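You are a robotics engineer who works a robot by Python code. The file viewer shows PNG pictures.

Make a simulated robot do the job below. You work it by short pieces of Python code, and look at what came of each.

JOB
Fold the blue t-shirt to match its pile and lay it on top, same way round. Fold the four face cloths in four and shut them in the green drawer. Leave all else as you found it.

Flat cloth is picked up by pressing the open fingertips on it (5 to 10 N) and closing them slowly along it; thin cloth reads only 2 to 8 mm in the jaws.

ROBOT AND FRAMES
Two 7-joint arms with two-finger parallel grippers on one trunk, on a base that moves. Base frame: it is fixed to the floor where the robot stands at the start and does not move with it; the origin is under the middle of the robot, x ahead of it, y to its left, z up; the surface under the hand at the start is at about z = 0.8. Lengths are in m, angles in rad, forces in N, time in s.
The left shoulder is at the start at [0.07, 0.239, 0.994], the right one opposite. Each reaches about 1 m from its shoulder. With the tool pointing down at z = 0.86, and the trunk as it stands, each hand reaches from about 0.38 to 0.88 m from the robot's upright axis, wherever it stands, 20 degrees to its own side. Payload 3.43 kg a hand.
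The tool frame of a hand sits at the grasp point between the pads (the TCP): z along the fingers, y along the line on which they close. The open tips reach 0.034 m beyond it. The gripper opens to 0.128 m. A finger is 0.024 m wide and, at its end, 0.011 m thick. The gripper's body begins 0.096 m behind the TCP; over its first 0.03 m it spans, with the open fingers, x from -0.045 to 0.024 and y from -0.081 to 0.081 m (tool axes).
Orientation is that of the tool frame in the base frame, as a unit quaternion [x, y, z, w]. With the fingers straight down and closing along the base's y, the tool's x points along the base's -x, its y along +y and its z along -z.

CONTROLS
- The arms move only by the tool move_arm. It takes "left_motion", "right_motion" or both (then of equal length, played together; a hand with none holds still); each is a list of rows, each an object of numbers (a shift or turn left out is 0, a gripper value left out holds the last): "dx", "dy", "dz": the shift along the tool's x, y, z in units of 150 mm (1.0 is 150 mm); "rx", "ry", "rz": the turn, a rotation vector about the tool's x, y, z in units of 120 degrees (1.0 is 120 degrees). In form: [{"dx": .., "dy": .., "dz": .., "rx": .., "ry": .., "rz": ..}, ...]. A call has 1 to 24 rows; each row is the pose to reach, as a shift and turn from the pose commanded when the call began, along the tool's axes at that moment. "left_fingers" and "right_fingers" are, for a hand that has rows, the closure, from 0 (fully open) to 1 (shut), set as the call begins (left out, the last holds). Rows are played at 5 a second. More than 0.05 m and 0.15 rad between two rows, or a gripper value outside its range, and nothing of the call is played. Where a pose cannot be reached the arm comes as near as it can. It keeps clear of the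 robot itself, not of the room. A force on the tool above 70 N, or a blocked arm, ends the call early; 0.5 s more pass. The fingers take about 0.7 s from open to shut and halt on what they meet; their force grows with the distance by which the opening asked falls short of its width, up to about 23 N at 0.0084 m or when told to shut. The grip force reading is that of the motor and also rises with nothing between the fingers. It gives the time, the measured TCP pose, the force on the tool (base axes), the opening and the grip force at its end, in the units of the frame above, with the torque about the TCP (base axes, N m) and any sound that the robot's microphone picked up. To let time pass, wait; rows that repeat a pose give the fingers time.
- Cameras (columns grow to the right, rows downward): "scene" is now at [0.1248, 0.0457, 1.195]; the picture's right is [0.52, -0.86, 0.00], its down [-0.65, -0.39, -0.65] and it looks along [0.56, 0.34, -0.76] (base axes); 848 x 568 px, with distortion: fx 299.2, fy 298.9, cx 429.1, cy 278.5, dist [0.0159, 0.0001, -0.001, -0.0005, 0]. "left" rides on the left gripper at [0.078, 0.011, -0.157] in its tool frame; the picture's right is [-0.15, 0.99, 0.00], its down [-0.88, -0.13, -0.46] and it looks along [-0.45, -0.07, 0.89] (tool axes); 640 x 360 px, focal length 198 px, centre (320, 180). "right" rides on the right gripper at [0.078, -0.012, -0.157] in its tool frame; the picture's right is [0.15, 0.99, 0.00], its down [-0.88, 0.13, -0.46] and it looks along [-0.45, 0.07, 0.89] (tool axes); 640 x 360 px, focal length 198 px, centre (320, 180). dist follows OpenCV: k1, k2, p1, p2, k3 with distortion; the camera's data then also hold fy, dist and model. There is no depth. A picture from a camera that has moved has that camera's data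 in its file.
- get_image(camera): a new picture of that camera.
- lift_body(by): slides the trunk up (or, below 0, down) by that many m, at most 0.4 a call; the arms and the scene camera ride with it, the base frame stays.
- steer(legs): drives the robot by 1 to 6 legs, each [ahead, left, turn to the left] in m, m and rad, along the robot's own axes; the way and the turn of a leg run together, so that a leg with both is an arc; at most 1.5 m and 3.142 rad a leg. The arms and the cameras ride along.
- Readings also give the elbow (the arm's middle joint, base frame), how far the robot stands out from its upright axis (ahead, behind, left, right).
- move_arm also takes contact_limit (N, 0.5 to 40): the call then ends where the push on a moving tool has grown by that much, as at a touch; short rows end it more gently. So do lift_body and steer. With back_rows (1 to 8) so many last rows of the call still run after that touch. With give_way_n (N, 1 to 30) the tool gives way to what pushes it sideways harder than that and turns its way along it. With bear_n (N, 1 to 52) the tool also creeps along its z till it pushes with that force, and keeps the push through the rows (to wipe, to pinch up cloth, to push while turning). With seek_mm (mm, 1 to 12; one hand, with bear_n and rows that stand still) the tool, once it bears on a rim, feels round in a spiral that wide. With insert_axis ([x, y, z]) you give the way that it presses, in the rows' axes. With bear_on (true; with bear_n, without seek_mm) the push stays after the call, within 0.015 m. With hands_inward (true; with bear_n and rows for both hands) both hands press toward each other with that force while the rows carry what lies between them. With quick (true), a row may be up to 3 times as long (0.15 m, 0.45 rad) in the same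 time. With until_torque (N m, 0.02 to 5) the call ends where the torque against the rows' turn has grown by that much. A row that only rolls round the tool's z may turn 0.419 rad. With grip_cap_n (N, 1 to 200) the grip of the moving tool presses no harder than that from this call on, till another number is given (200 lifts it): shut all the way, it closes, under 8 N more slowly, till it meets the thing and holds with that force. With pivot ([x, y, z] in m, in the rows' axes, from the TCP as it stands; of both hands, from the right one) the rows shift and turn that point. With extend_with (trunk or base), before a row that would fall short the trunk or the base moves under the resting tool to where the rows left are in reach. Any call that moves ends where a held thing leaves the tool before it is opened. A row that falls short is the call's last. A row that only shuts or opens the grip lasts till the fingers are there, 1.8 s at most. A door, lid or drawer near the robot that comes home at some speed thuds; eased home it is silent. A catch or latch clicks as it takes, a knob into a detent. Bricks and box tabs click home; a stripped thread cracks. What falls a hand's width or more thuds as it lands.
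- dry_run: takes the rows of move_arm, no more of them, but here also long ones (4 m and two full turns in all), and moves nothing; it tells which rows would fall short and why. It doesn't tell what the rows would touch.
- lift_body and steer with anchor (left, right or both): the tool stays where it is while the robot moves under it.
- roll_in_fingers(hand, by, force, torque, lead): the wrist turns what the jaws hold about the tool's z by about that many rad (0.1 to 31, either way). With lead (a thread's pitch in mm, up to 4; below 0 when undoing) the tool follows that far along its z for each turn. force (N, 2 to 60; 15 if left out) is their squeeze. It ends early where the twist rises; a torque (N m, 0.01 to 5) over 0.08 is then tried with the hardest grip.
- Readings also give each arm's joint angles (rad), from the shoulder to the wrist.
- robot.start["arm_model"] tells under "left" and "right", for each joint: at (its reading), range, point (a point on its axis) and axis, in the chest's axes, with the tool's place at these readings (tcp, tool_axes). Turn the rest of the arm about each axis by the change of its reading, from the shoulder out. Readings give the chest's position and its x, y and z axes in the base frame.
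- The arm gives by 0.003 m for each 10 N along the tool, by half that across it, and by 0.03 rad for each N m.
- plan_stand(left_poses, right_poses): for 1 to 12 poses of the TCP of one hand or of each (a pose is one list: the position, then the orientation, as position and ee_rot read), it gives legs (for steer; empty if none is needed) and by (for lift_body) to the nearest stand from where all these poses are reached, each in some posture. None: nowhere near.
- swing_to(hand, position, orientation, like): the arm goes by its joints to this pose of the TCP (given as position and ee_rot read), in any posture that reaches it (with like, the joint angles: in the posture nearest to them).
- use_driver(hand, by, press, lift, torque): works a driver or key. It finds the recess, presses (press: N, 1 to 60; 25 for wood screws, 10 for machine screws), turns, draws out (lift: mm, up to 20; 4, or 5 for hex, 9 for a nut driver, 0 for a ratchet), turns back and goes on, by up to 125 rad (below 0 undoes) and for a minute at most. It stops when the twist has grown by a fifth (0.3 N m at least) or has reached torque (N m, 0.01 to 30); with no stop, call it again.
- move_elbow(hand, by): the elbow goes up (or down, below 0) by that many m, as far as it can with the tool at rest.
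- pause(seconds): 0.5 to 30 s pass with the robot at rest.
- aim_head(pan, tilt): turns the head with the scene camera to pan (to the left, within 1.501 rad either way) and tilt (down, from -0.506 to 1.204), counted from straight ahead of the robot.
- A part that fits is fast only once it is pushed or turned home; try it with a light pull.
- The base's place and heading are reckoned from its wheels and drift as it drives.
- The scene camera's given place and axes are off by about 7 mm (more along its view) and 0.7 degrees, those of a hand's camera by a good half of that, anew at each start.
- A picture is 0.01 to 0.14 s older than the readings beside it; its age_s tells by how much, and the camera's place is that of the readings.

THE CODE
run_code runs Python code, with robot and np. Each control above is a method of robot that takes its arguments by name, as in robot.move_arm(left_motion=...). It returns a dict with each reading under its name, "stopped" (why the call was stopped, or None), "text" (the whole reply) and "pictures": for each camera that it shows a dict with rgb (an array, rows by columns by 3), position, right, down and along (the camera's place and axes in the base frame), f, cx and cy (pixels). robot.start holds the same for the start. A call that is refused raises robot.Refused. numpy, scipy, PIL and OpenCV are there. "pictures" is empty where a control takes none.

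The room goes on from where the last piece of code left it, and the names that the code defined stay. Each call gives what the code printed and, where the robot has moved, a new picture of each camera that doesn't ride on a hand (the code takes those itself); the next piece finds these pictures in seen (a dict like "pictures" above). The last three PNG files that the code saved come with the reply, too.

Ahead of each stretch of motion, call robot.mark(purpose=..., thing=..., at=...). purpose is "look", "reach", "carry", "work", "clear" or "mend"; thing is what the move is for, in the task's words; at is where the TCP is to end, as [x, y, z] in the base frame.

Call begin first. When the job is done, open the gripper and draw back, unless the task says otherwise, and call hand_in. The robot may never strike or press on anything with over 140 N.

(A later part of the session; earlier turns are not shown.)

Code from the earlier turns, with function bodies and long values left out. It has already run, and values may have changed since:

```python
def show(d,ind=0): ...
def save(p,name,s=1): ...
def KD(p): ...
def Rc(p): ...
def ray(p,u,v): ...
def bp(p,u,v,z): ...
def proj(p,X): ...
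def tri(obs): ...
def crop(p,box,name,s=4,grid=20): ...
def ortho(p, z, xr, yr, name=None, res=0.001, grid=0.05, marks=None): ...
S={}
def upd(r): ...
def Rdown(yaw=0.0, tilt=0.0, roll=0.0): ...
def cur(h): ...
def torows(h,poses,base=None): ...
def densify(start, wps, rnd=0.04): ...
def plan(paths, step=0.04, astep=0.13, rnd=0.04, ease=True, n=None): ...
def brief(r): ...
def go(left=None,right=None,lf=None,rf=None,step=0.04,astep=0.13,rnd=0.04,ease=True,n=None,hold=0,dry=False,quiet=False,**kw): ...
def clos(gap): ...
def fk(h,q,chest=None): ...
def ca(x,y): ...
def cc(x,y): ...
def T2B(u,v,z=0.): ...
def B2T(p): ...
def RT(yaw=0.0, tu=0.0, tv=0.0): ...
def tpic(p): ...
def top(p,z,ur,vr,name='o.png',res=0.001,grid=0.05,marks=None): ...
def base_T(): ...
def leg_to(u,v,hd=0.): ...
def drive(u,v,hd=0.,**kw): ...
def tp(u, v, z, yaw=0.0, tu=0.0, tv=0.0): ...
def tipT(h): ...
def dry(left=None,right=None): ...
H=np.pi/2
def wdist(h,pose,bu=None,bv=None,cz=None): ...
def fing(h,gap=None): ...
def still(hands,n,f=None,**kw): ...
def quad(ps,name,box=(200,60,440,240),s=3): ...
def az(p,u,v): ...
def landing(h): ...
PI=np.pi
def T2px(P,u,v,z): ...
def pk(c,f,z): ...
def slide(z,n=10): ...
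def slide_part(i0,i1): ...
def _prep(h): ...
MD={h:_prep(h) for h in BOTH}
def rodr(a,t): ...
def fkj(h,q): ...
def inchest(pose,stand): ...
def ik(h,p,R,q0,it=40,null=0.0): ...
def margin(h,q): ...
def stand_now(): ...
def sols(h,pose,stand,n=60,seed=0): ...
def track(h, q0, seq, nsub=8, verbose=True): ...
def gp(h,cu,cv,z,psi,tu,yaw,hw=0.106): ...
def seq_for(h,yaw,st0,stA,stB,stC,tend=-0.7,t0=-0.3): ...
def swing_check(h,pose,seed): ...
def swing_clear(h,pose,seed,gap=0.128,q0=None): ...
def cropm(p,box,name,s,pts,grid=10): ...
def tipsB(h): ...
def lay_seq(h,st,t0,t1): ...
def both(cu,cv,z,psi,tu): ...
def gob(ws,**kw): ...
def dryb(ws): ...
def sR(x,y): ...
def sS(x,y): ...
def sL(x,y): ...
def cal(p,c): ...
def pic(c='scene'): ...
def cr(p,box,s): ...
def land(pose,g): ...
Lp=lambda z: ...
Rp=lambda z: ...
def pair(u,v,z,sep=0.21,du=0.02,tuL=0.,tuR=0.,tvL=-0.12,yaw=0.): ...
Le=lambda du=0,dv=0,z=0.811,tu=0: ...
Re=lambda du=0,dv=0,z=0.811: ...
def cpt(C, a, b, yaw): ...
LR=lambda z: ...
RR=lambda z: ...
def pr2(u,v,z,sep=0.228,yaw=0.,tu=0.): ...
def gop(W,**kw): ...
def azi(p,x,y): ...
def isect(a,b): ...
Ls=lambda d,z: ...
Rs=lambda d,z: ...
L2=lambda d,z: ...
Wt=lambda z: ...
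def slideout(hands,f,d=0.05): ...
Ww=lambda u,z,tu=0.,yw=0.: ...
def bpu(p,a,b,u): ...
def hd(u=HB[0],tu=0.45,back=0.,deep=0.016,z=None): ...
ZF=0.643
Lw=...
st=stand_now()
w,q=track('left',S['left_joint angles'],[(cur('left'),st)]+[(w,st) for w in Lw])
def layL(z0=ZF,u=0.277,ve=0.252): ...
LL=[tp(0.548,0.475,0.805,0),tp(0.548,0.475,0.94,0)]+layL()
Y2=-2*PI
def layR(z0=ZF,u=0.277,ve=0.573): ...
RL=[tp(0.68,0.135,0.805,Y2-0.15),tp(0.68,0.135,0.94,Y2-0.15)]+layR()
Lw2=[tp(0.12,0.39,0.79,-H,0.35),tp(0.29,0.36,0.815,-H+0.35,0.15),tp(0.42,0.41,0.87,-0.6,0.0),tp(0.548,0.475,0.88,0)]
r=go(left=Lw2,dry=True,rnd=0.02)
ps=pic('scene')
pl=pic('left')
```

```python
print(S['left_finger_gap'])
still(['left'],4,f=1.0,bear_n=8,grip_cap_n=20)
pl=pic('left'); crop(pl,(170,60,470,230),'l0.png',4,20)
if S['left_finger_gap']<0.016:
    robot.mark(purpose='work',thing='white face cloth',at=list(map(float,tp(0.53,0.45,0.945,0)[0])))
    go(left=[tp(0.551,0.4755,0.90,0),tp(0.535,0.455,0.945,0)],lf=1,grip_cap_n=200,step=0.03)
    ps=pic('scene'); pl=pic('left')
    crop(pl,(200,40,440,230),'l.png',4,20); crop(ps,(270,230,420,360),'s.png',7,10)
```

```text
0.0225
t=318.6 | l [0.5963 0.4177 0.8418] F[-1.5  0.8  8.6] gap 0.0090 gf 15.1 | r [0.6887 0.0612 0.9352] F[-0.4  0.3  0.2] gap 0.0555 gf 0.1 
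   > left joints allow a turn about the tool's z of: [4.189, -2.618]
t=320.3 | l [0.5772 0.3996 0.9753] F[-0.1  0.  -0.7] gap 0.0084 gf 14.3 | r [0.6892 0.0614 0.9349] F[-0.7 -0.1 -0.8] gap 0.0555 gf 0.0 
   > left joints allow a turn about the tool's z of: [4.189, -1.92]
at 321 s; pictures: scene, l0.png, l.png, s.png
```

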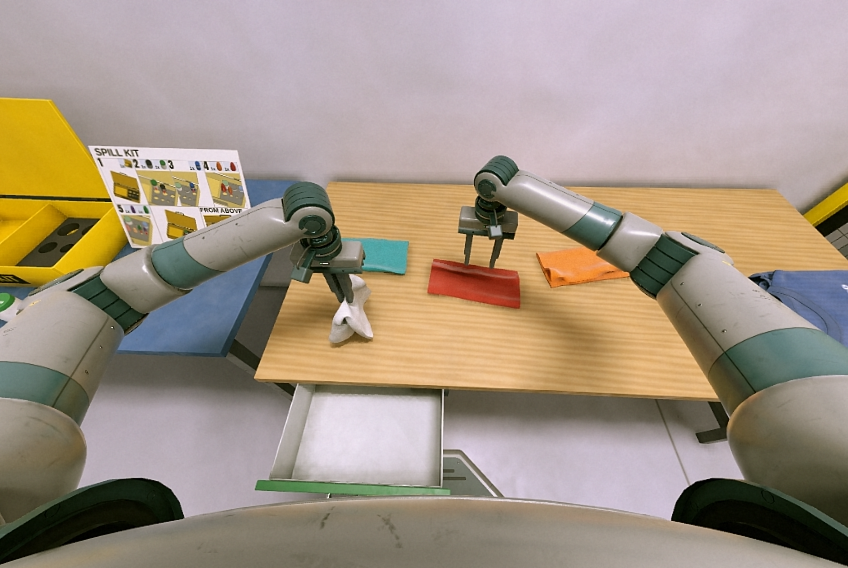

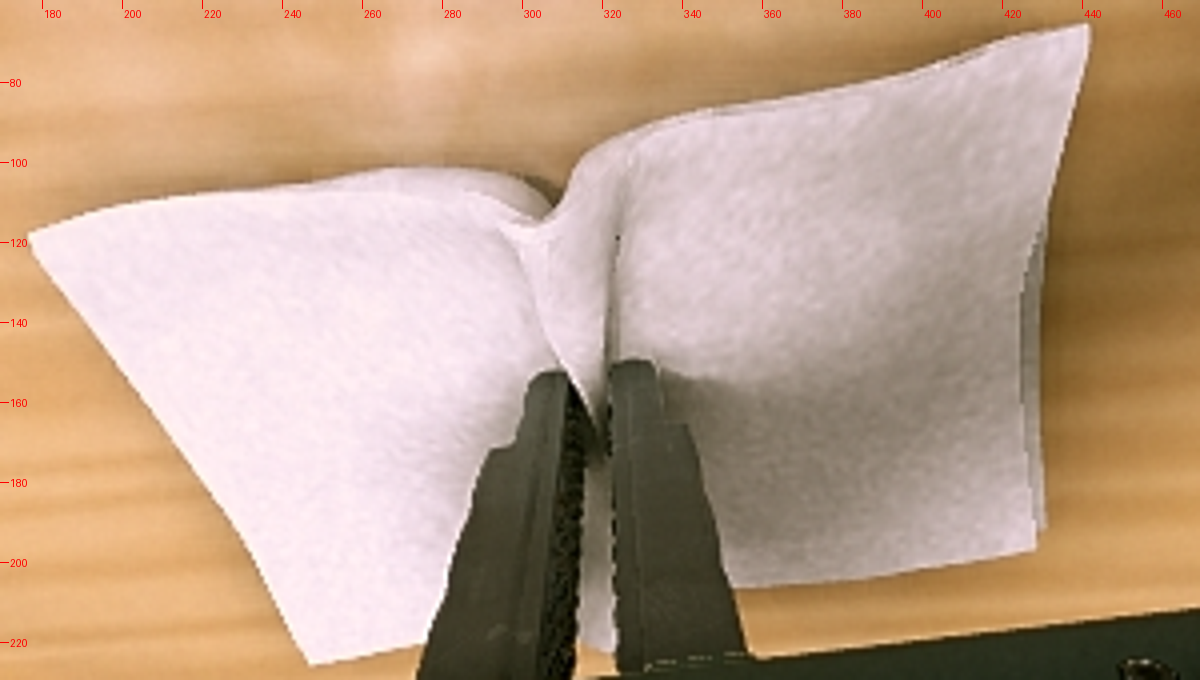

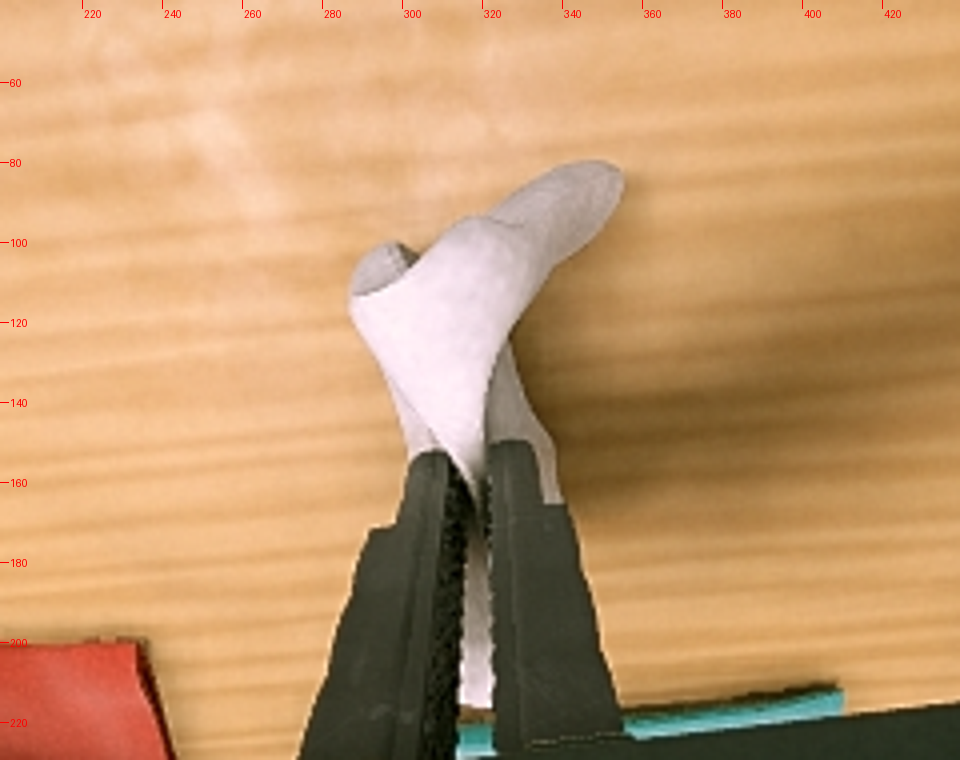

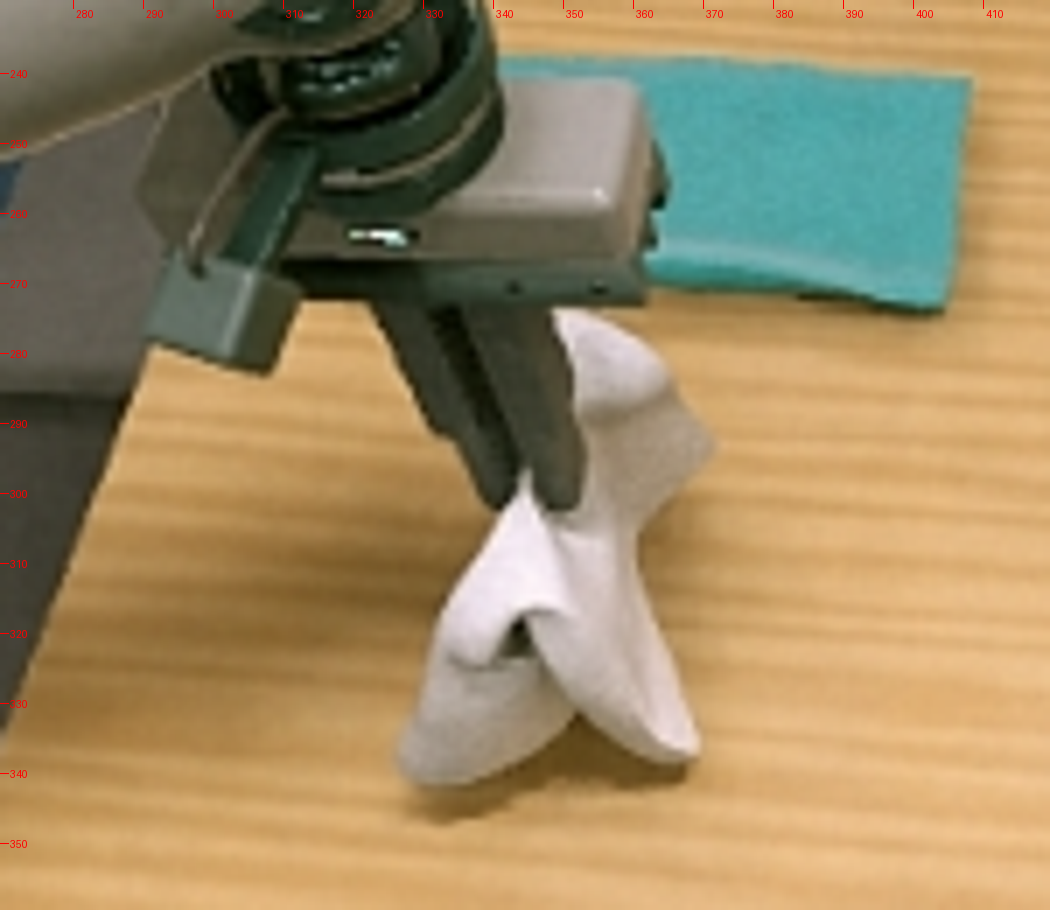

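```python
for nm,a,b in[('A',(327,339),(354,84)),('B',(368,337),(297,101)),('knee',(350,317),(288,112)),('knee2',(336,324),(318,94))]:
    X,e=tri([(ps,*a),(pl,*b)]); print(nm,np.round(B2T(X)-tipT('left'),3),e)
print(tipT('left'))
pr=pic('right'); save(pr,'r.png',2)
```

```text
A [-0.066  0.055 -0.084] [0.0023, 0.0023]
B [-0.049 -0.031 -0.119] [0.0067, 0.0067]
knee [-0.056 -0.02   0.013] [0.0002, 0.0002]
knee2 [-0.068  0.01   0.003] [0.0027, 0.0027]
[0.5344 0.4553 0.9413]
at 323 s; pictures: r.png
```

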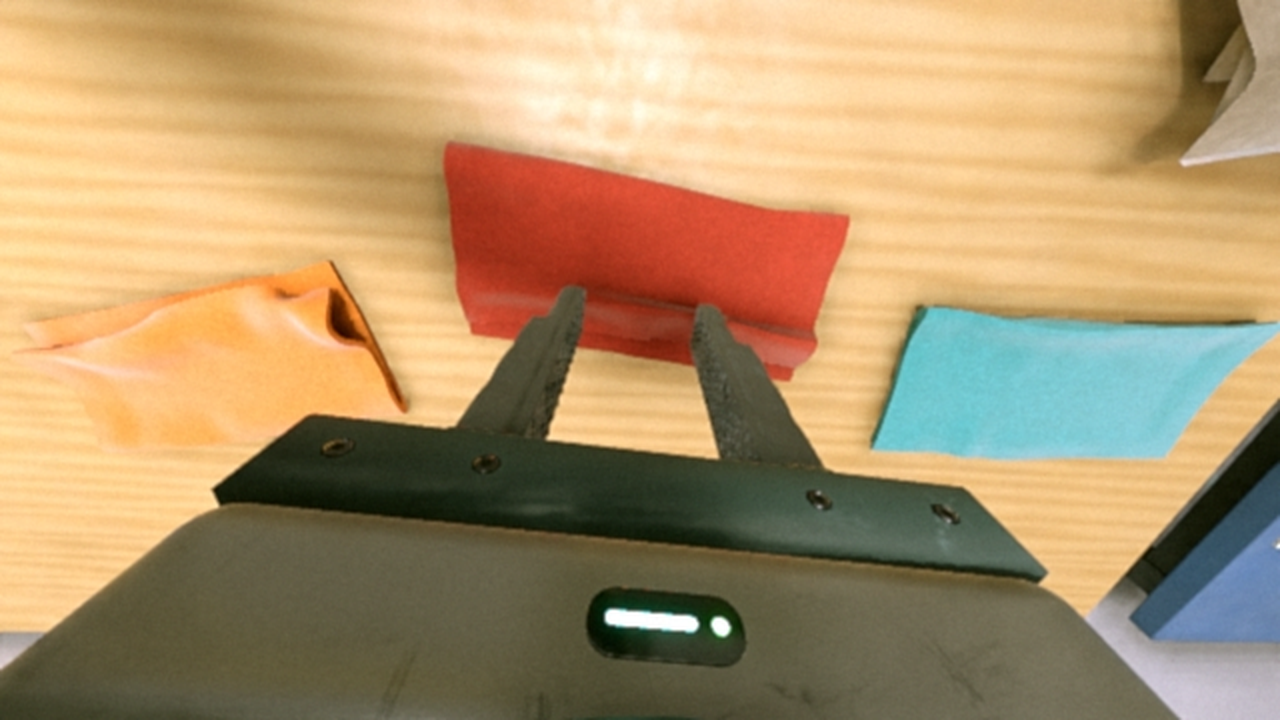

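```python
Win=[tp(0.43,0.41,0.95,0,0,0.3),tp(0.295,0.42,0.94,0,0,0.5),tp(0.28,0.48,0.85,0,0,0.5),tp(0.279,0.525,0.785,0,0,0.45)]
Wlay=[tp(0.279,0.51,0.745,0,0,0.45),tp(0.279,0.465,0.70,0,0,0.55),tp(0.279,0.425,ZF+0.026,0,0,0.62)]
go(left=Win,dry=True); go(left=Win+Wlay,dry=True)
track('left',S['left_joint angles'],[(cur('left'),stand_now())]+[(w,stand_now()) for w in Win+Wlay])
```

```text
dry 12 rows: every row is in reach
dry 16 rows: every row is in reach
    [ 1.5   0.42 -1.97  2.25  1.33 -1.57  1.85] 0.0 0.26 [ 0.47  0.39 -0.04]
    [ 1.44  0.13 -2.15  2.45  1.38 -1.65  2.38] 0.0 0.06 [ 0.49  0.26 -0.07]
    [ 1.19  0.34 -2.25  2.39  1.03 -1.75  2.24] 0.0 0.12 [ 0.44  0.36 -0.17]
    [ 0.98  0.59 -2.17  2.3   0.74 -1.75  1.97] 0.0 0.22 [ 0.37  0.45 -0.22]
    [ 0.89  0.55 -2.12  2.18  0.69 -1.73  1.92] 0.0 0.28 [ 0.35  0.44 -0.25]
    [ 0.84  0.34 -2.16  1.95  0.77 -1.74  1.97] 0.0 0.26 [ 0.36  0.36 -0.29]
    [ 0.8   0.19 -2.17  1.75  0.84 -1.75  1.97] 0.0 0.26 [ 0.36  0.29 -0.31]
at 323 s; pictures: scene
```

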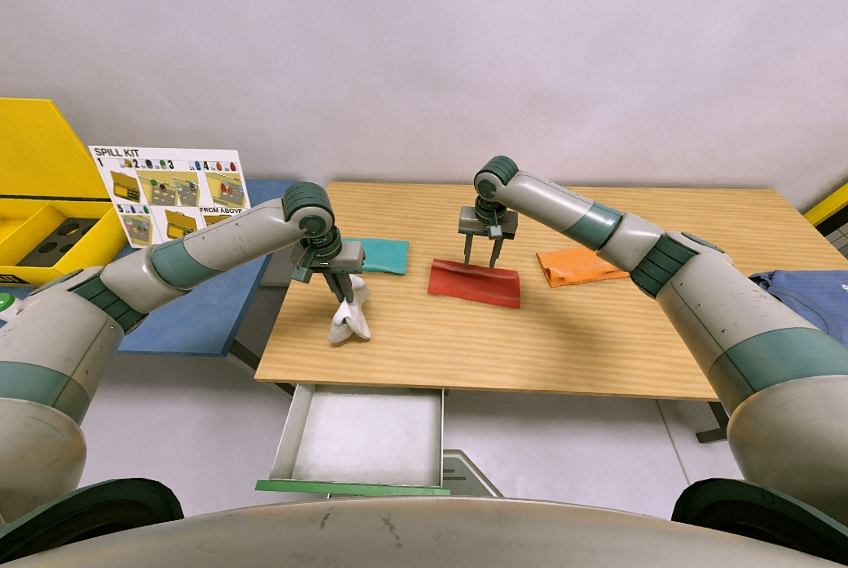

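```python
robot.mark(purpose='carry',thing='white face cloth',at=list(map(float,Wlay[-1][0])))
Win[-1]=tp(0.279,0.51,0.788,0,0,0.45)
go(left=Win,step=0.032,rnd=0.035)
ps=pic('scene'); pl=pic('left')
crop(pl,(120,0,560,250),'l.png',3,20); crop(ps,(240,340,480,510),'s.png',5,20)
print(tipT('left'),S['left_elbow'])
```

```text
t=326.2 | l [0.3277 0.4648 0.8186] F[ 0.4 -1.9  0.3] gap 0.0078 gf 12.9 | r [0.6891 0.0609 0.9349] F[-0.1  0.2 -0.7] gap 0.0555 gf 0.1 
   > left joints allow a turn about the tool's z of: [5.236, -1.222]
[0.2796 0.5099 0.788 ] [0.496, 0.619, 1.159]
at 327 s; pictures: scene, l.png, s.png
```

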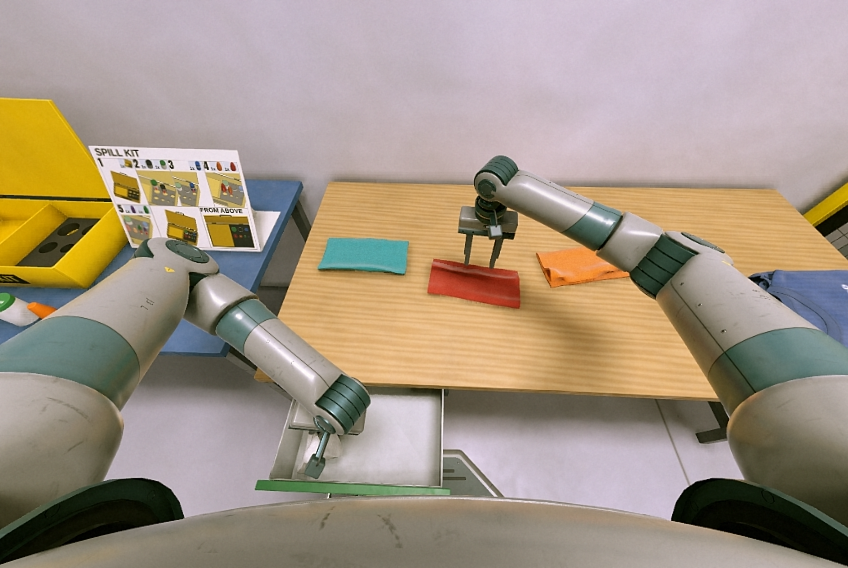

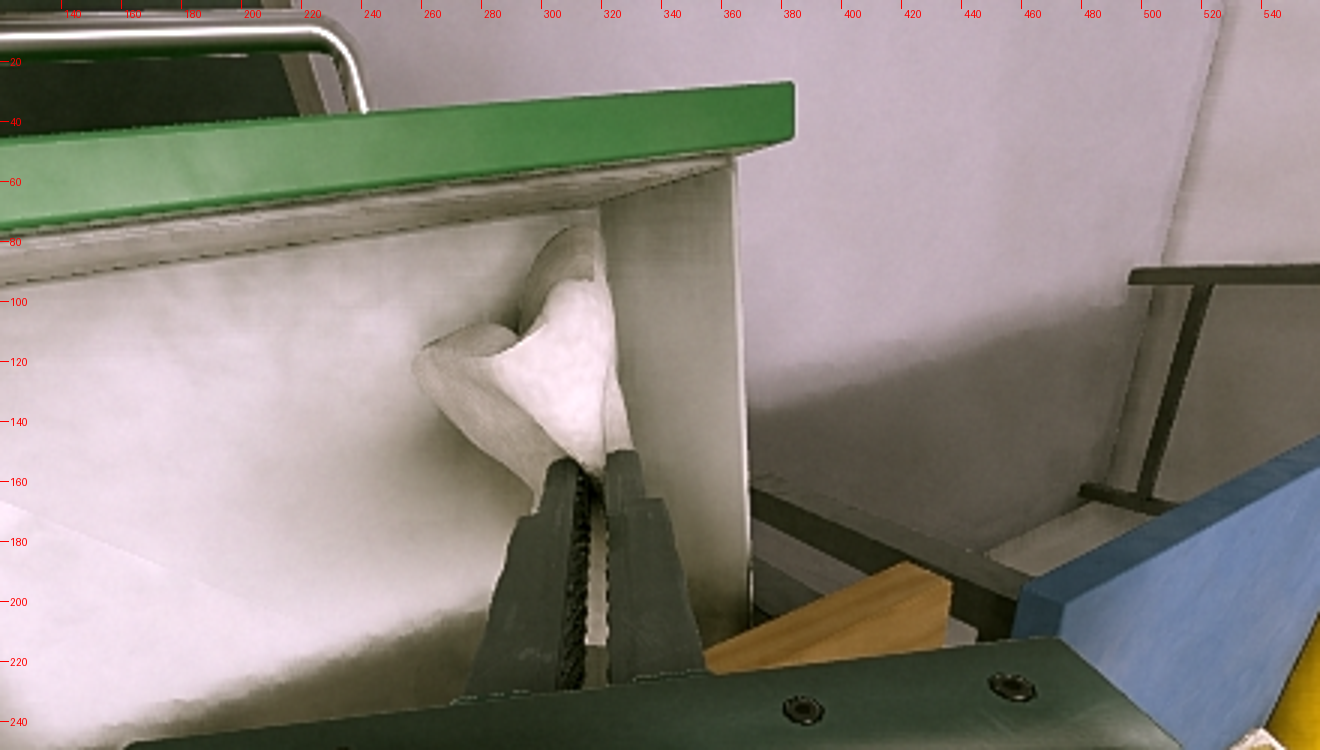

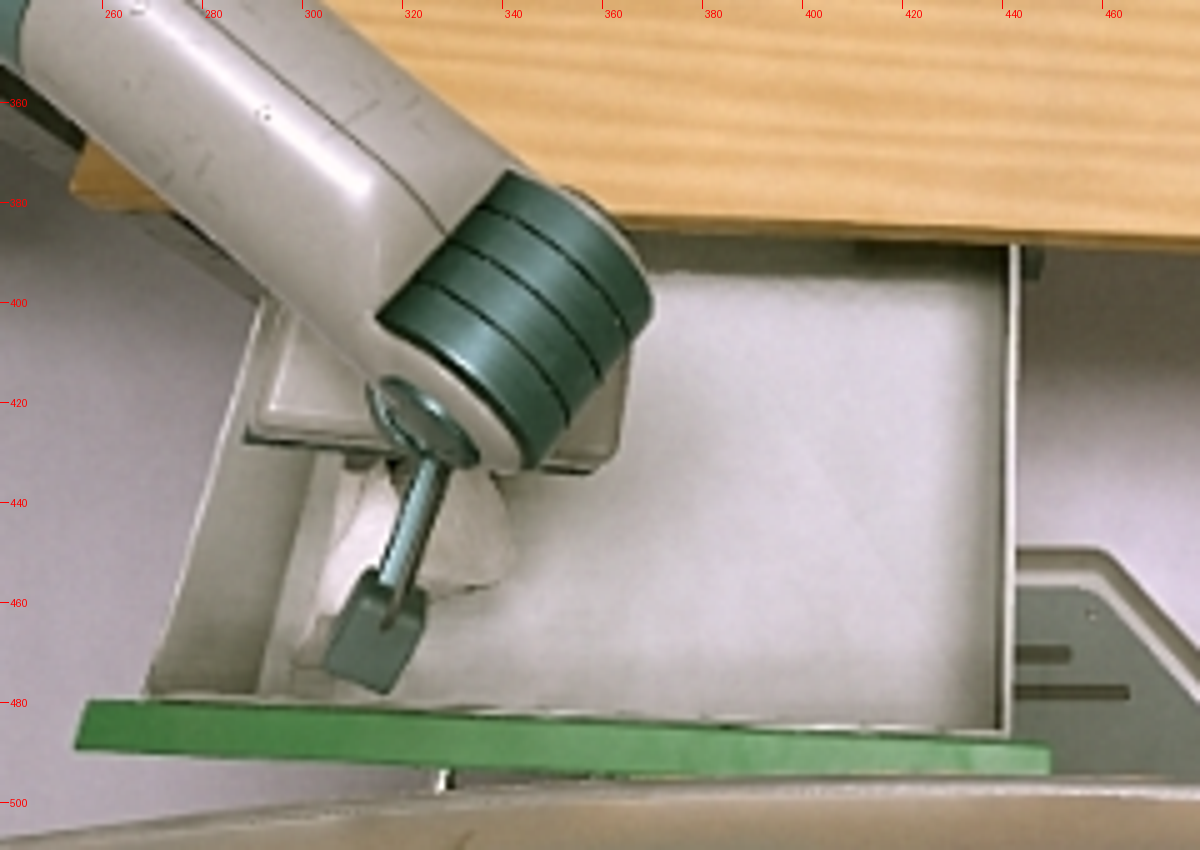

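```python
go(left=[tp(0.285,0.538,0.772,0,0,0.45),tp(0.285,0.525,0.754,0,0,0.47),tp(0.285,0.475,0.738,0,0,0.52)],step=0.02,rnd=0.008)
ps=pic('scene'); pl=pic('left')
crop(pl,(160,0,480,250),'l.png',4,20); crop(ps,(240,340,480,510),'s.png',5,20)
print(tipT('left'))
```

```text
t=329.2 | l [0.3288 0.4283 0.7679] F[ 0.7 -1.2 -0.6] gap 0.0078 gf 12.9 | r [0.689  0.0609 0.935 ] F[-0.3  0.3 -0.2] gap 0.0555 gf 0.1 
   > left joints allow a turn about the tool's z of: [5.236, -1.222]
[0.2845 0.4758 0.7383]
at 329 s; pictures: scene, l.png, s.png
```

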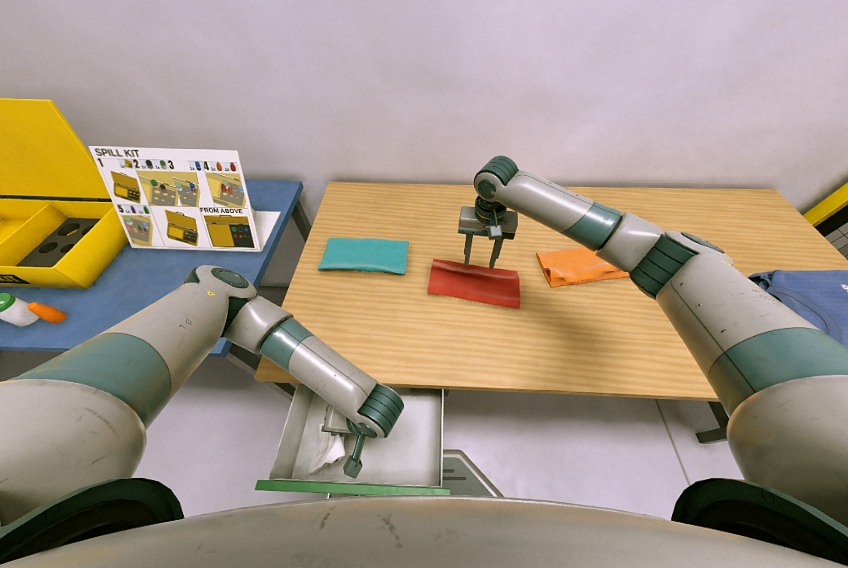

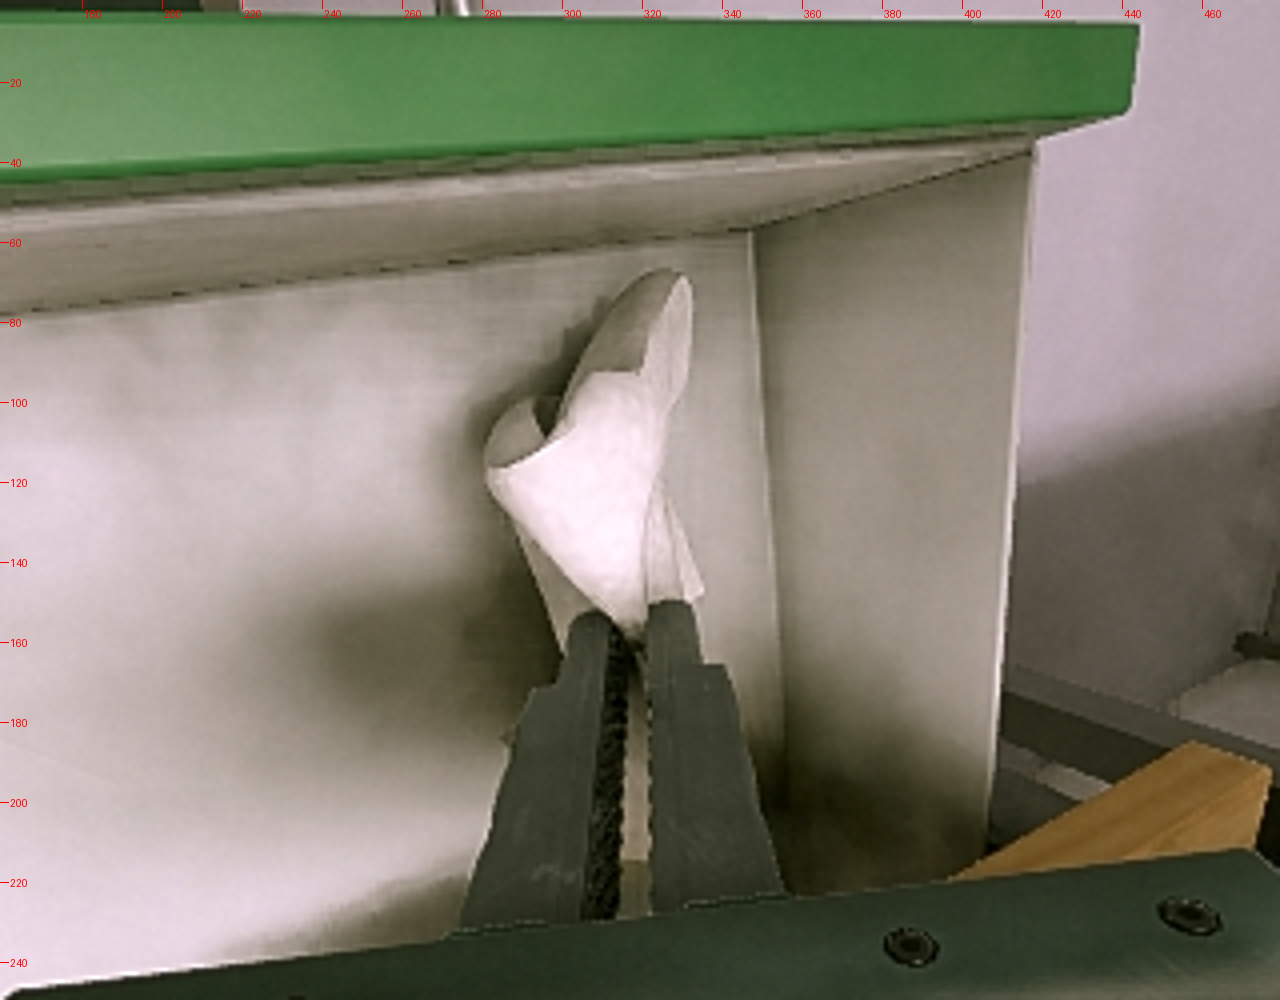

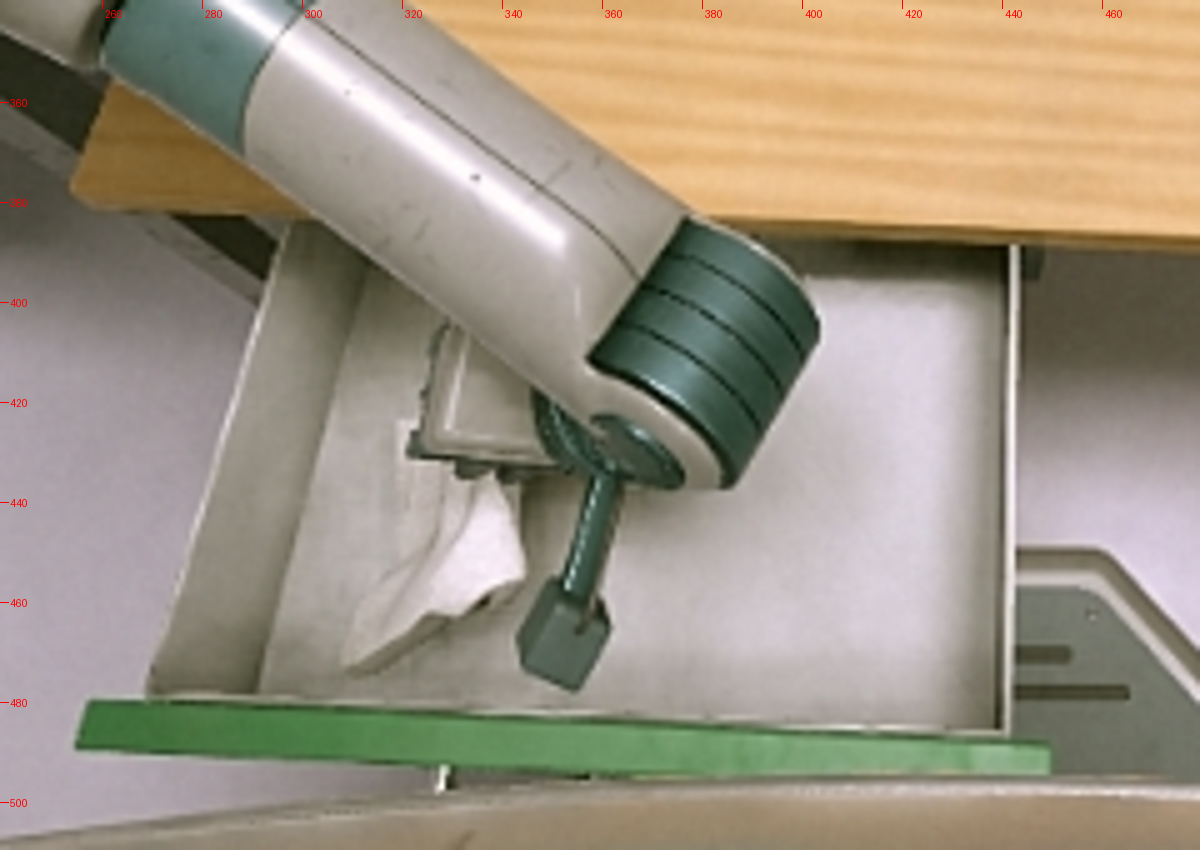

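```python
go(left=[tp(0.289,0.435,0.70,0,0,0.58),tp(0.292,0.408,ZF+0.028,0,0,0.65)],step=0.022,rnd=0.01)
ps=pic('scene'); pl=pic('left')
crop(pl,(180,0,500,250),'l.png',4,20); crop(ps,(240,340,480,510),'s.png',5,20)
print(tipT('left'))
```

```text
t=331.0 | l [0.3291 0.3555 0.6981] F[ 1.3 -0.5  0.5] gap 0.0075 gf 12.4 | r [0.689  0.0604 0.9349] F[-0.3  0.5 -0.6] gap 0.0555 gf 0.0 
   > left joints allow a turn about the tool's z of: [5.061, -1.222]
[0.2919 0.4074 0.6713]
at 331 s; pictures: scene, l.png, s.png
```

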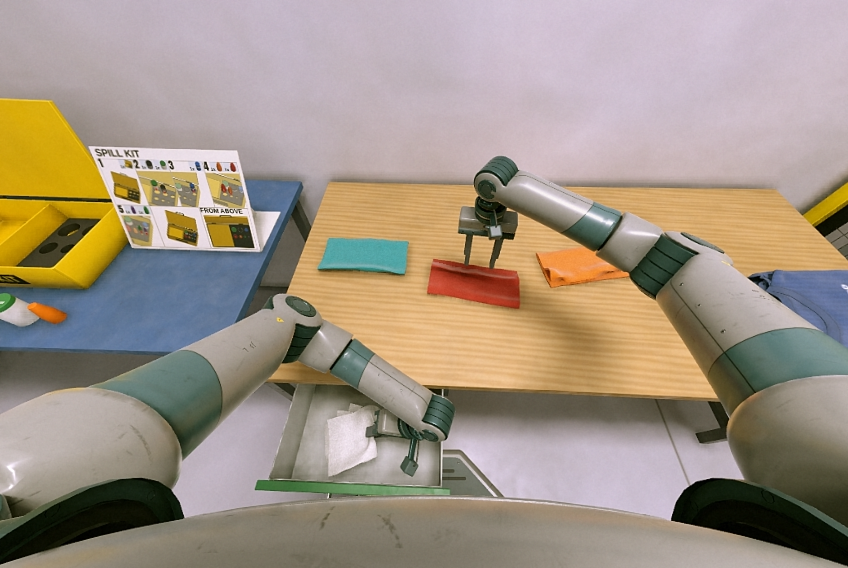

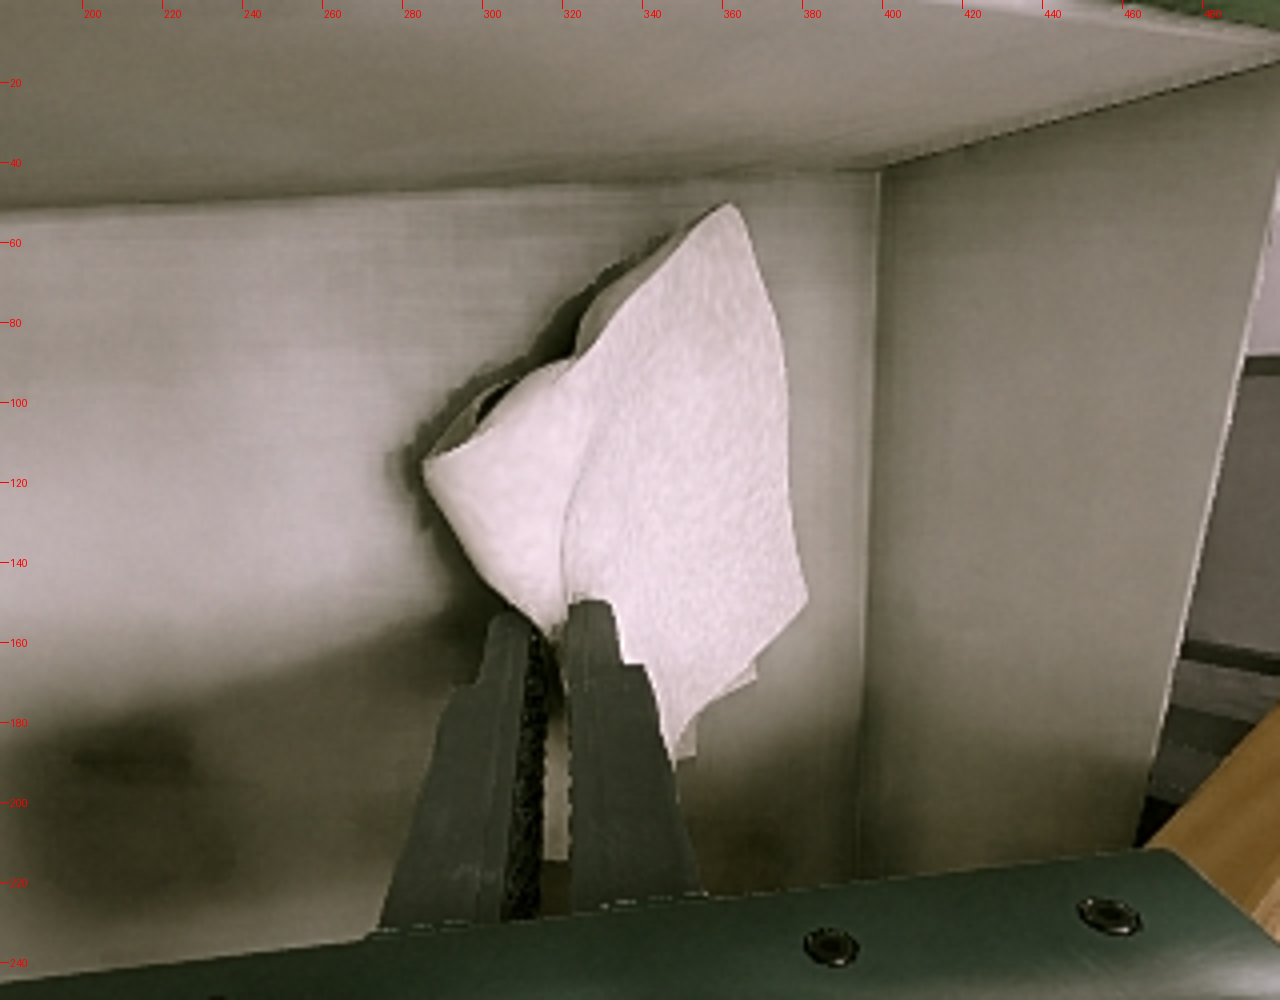

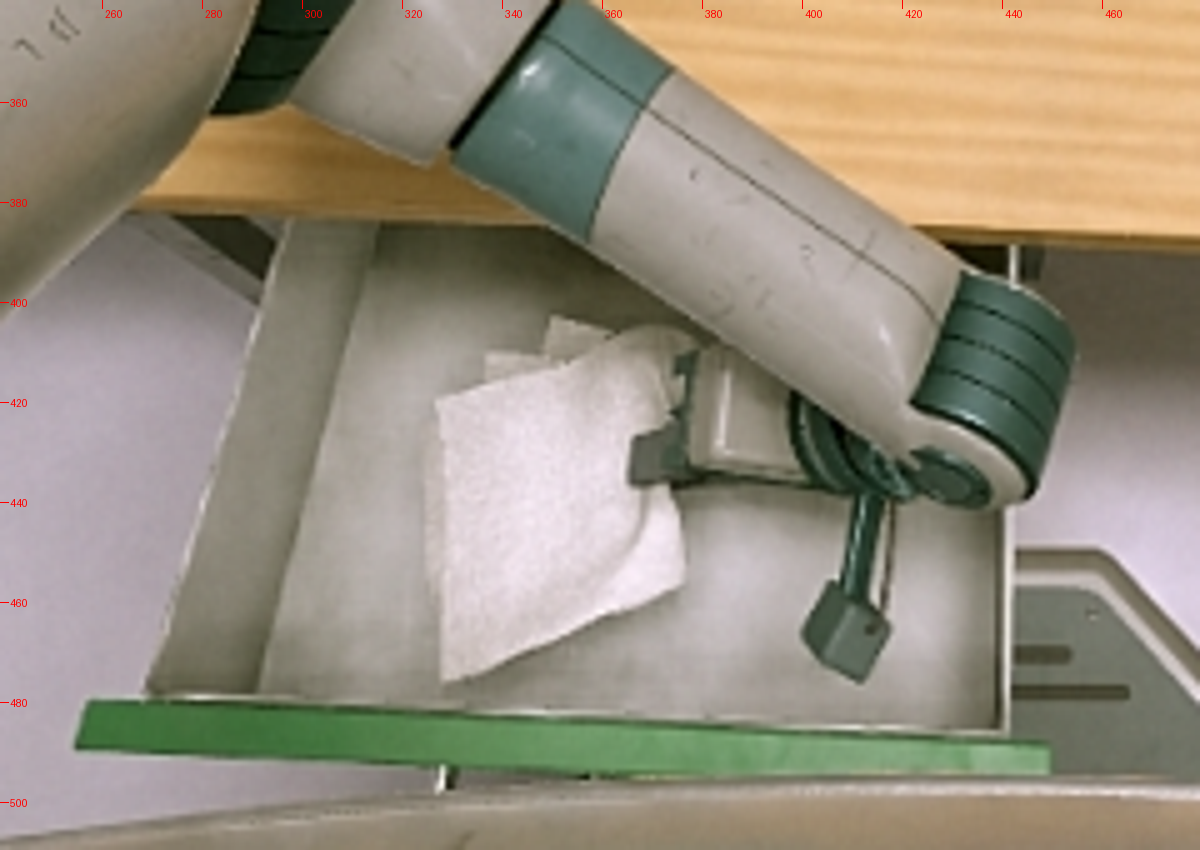

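```python
top(ps,0.652,(0.16,0.42),(0.33,0.61),'s.png',0.0003,0.02); top(pl,0.652,(0.16,0.42),(0.33,0.61),'l.png',0.0003,0.02)
X,e=tri([(pl,399,42),(ps,291.5,477)]); print(np.round(B2T(X),3),e)
for nm,a,b in[('A',(328.5,475.5),(362,50.5)),('top far',(326.5,419.5),(381,149.5)),('2nd',(336.5,410),(368.5,169)),('3rd',(350,403),(353,188)),('knee',(376,456),(286,115))]:
    X,e=tri([(ps,*a),(pl,*b)]); print(nm,np.round(B2T(X),3),e)
```

```text
[0.187 0.599 0.635] [0.0015, 0.0015]
A [0.194 0.502 0.651] [0.0003, 0.0003]
top far [0.322 0.537 0.65 ] [0.001, 0.001]
2nd [0.349 0.517 0.641] [0.0011, 0.0011]
3rd [0.369 0.483 0.639] [0.0007, 0.0007]
knee [0.239 0.388 0.657] [0.0012, 0.0012]
at 331 s; pictures: s.png, l.png
```

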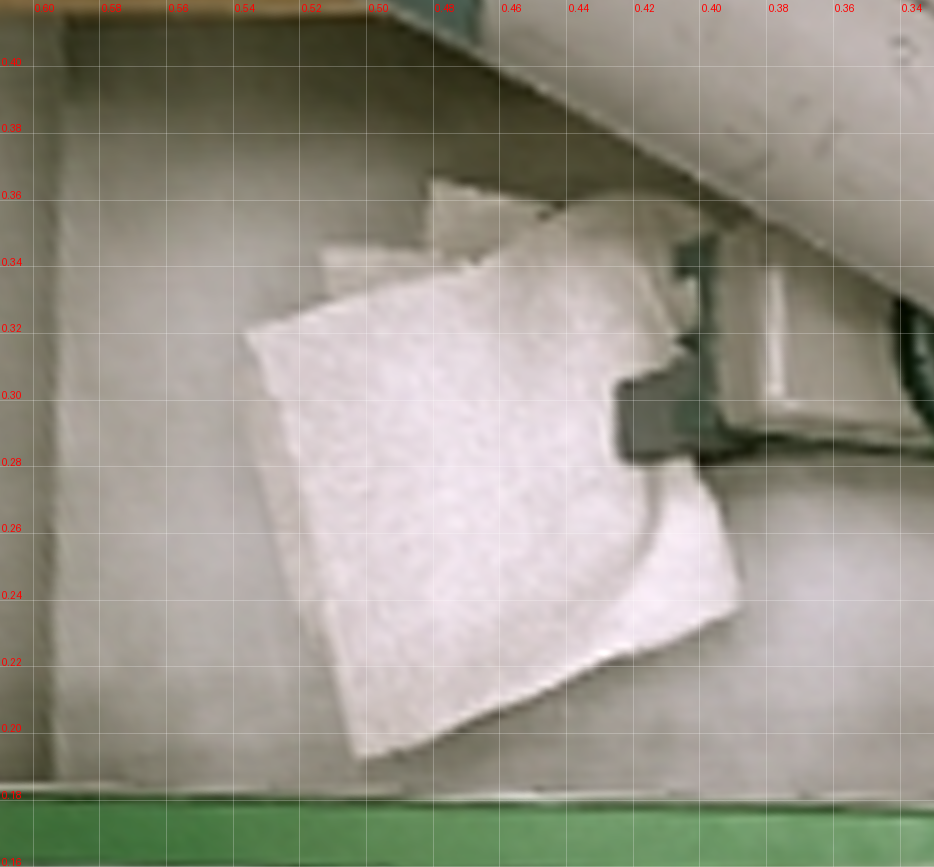

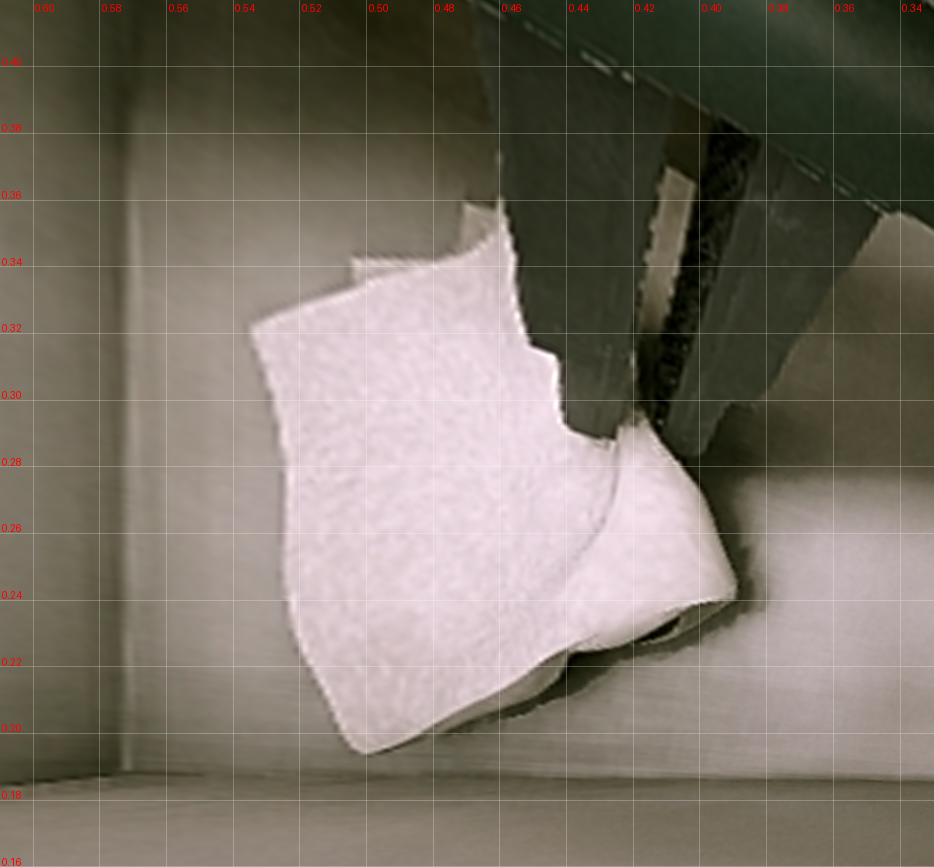

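```python
ZF=0.636
yq=1.4; C=(0.56,0.43)
Lo=[tp(0.29,0.45,0.76,0,0,0.55),tp(0.29,0.43,0.86,0,0,0.5),tp(0.30,0.42,0.945,0,0,0.5),tp(0.44,0.41,0.955,0.4,0,0.2),tp(*C,0.935,yq)]
def Rsp(d,z=0.818,t=1.0,lat=0.):
    x=cpt(C,d,lat,yq); return tp(x[0],x[1],z,-2*PI+yq,t*np.cos(yq),t*np.sin(yq))
Ro=[tp(0.68,0.13,0.90,-2*PI),tp(0.65,0.14,0.90,-2*PI+0.4,0.05,0.2),tp(0.61,0.17,0.89,-2*PI+0.8,0.1,0.5),tp(0.56,0.22,0.87,-2*PI+1.2,0.15,0.8),Rsp(-0.14,0.835)]
go(left=Lo,right=Ro,dry=True)
go(left=Lo+[tp(*C,0.905,yq),tp(*C,0.808,yq)],right=Ro+[Rsp(-0.015),Rsp(-0.12,0.83)],dry=True)
st=stand_now()
track('left',S['left_joint angles'],[(cur('left'),st)]+[(w,st) for w in Lo+[tp(*C,0.808,yq)]])
track('right',S['right_joint angles'],[(cur('right'),st)]+[(w,st) for w in Ro+[Rsp(-0.015)]]);
```

```text
dry 23 rows: every row is in reach
dry 28 rows: every row is in reach
    [ 1.    0.28 -2.22  2.08  0.94 -1.75  2.1 ] 0.0 0.26 [ 0.41  0.33 -0.24]
    [ 1.23  0.2  -2.22  2.33  1.16 -1.72  2.29] 0.0 0.19 [ 0.46  0.3  -0.16]
    [ 1.45  0.13 -2.15  2.45  1.39 -1.65  2.37] 0.0 0.06 [ 0.49  0.27 -0.07]
    [ 1.5   0.51 -1.93  2.27  1.3  -1.5   2.18] 0.0 0.25 [ 0.45  0.42 -0.04]
    [ 1.25  0.68 -1.57  1.94  1.27 -1.48  2.65] 0.0 0.35 [ 0.4   0.48 -0.11]
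    [ 0.82  0.59 -1.26  1.75  0.95 -1.54  2.45] 0.0 0.47 [ 0.35  0.45 -0.24]
    [ 1.19  0.46 -1.46  1.48  1.24 -1.48  1.04] 0.0 0.52 [ 0.44 -0.4  -0.14]
    [ 1.14  0.6  -1.44  1.67  1.26 -1.29  0.68] 0.0 0.72 [ 0.41 -0.45 -0.15]
    [ 1.01  0.72 -1.41  1.81  1.28 -0.97  0.25] 0.0 0.7 [ 0.36 -0.5  -0.18]
    [ 0.85  0.77 -1.44  1.87  1.27 -0.59 -0.23] 0.0 0.64 [ 0.32 -0.52 -0.21]
    [ 0.76  0.66 -1.5   1.76  1.34 -0.33 -0.57] 0.0 0.75 [ 0.32 -0.48 -0.26]
    [ 0.74  0.37 -1.46  1.55  1.14 -0.4  -0.4 ] 0.0 0.77 [ 0.35 -0.37 -0.3 ]
at 331 s; pictures: scene
```

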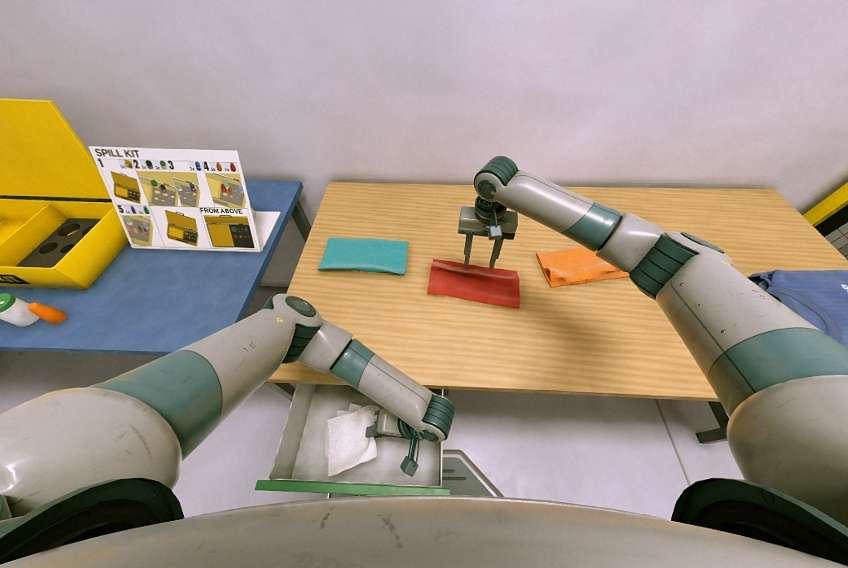

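```python
Lo=[tp(0.283,0.45,0.76,0,0,0.55),tp(0.283,0.43,0.86,0,0,0.5),tp(0.297,0.42,0.948,0,0,0.5),tp(0.44,0.41,0.957,0.4,0,0.2),tp(*C,0.937,yq)]
robot.mark(purpose='mend',thing='white face cloth',at=list(map(float,Lo[-1][0])))
go(left=Lo,right=Ro,rf=clos(0.004),step=0.036,rnd=0.03)
ps=pic('scene'); pl=pic('left'); pr=pic('right')
crop(pl,(200,40,440,230),'l.png',4,20); crop(pr,(160,60,480,300),'r.png',4,20); crop(ps,(290,230,480,380),'s.png',6,10)
print(tipT('left'),tipT('right'))
```

```text
t=336.9 | l [0.6002 0.3742 0.9703] F[-0.1 -0.1 -0.2] gap 0.0069 gf 10.6 | r [0.5559 0.2118 0.853 ] F[-1.9  0.   0.3] gap 0.0033 gf 0.1 
   > left joints allow a turn about the tool's z of: [5.76, -0.349]
   > right joints allow a turn about the tool's z of: [4.189, -5.585]
[0.5599 0.4322 0.9363] [0.5368 0.2945 0.8347]
at 337 s; pictures: scene, l.png, r.png, s.png
```

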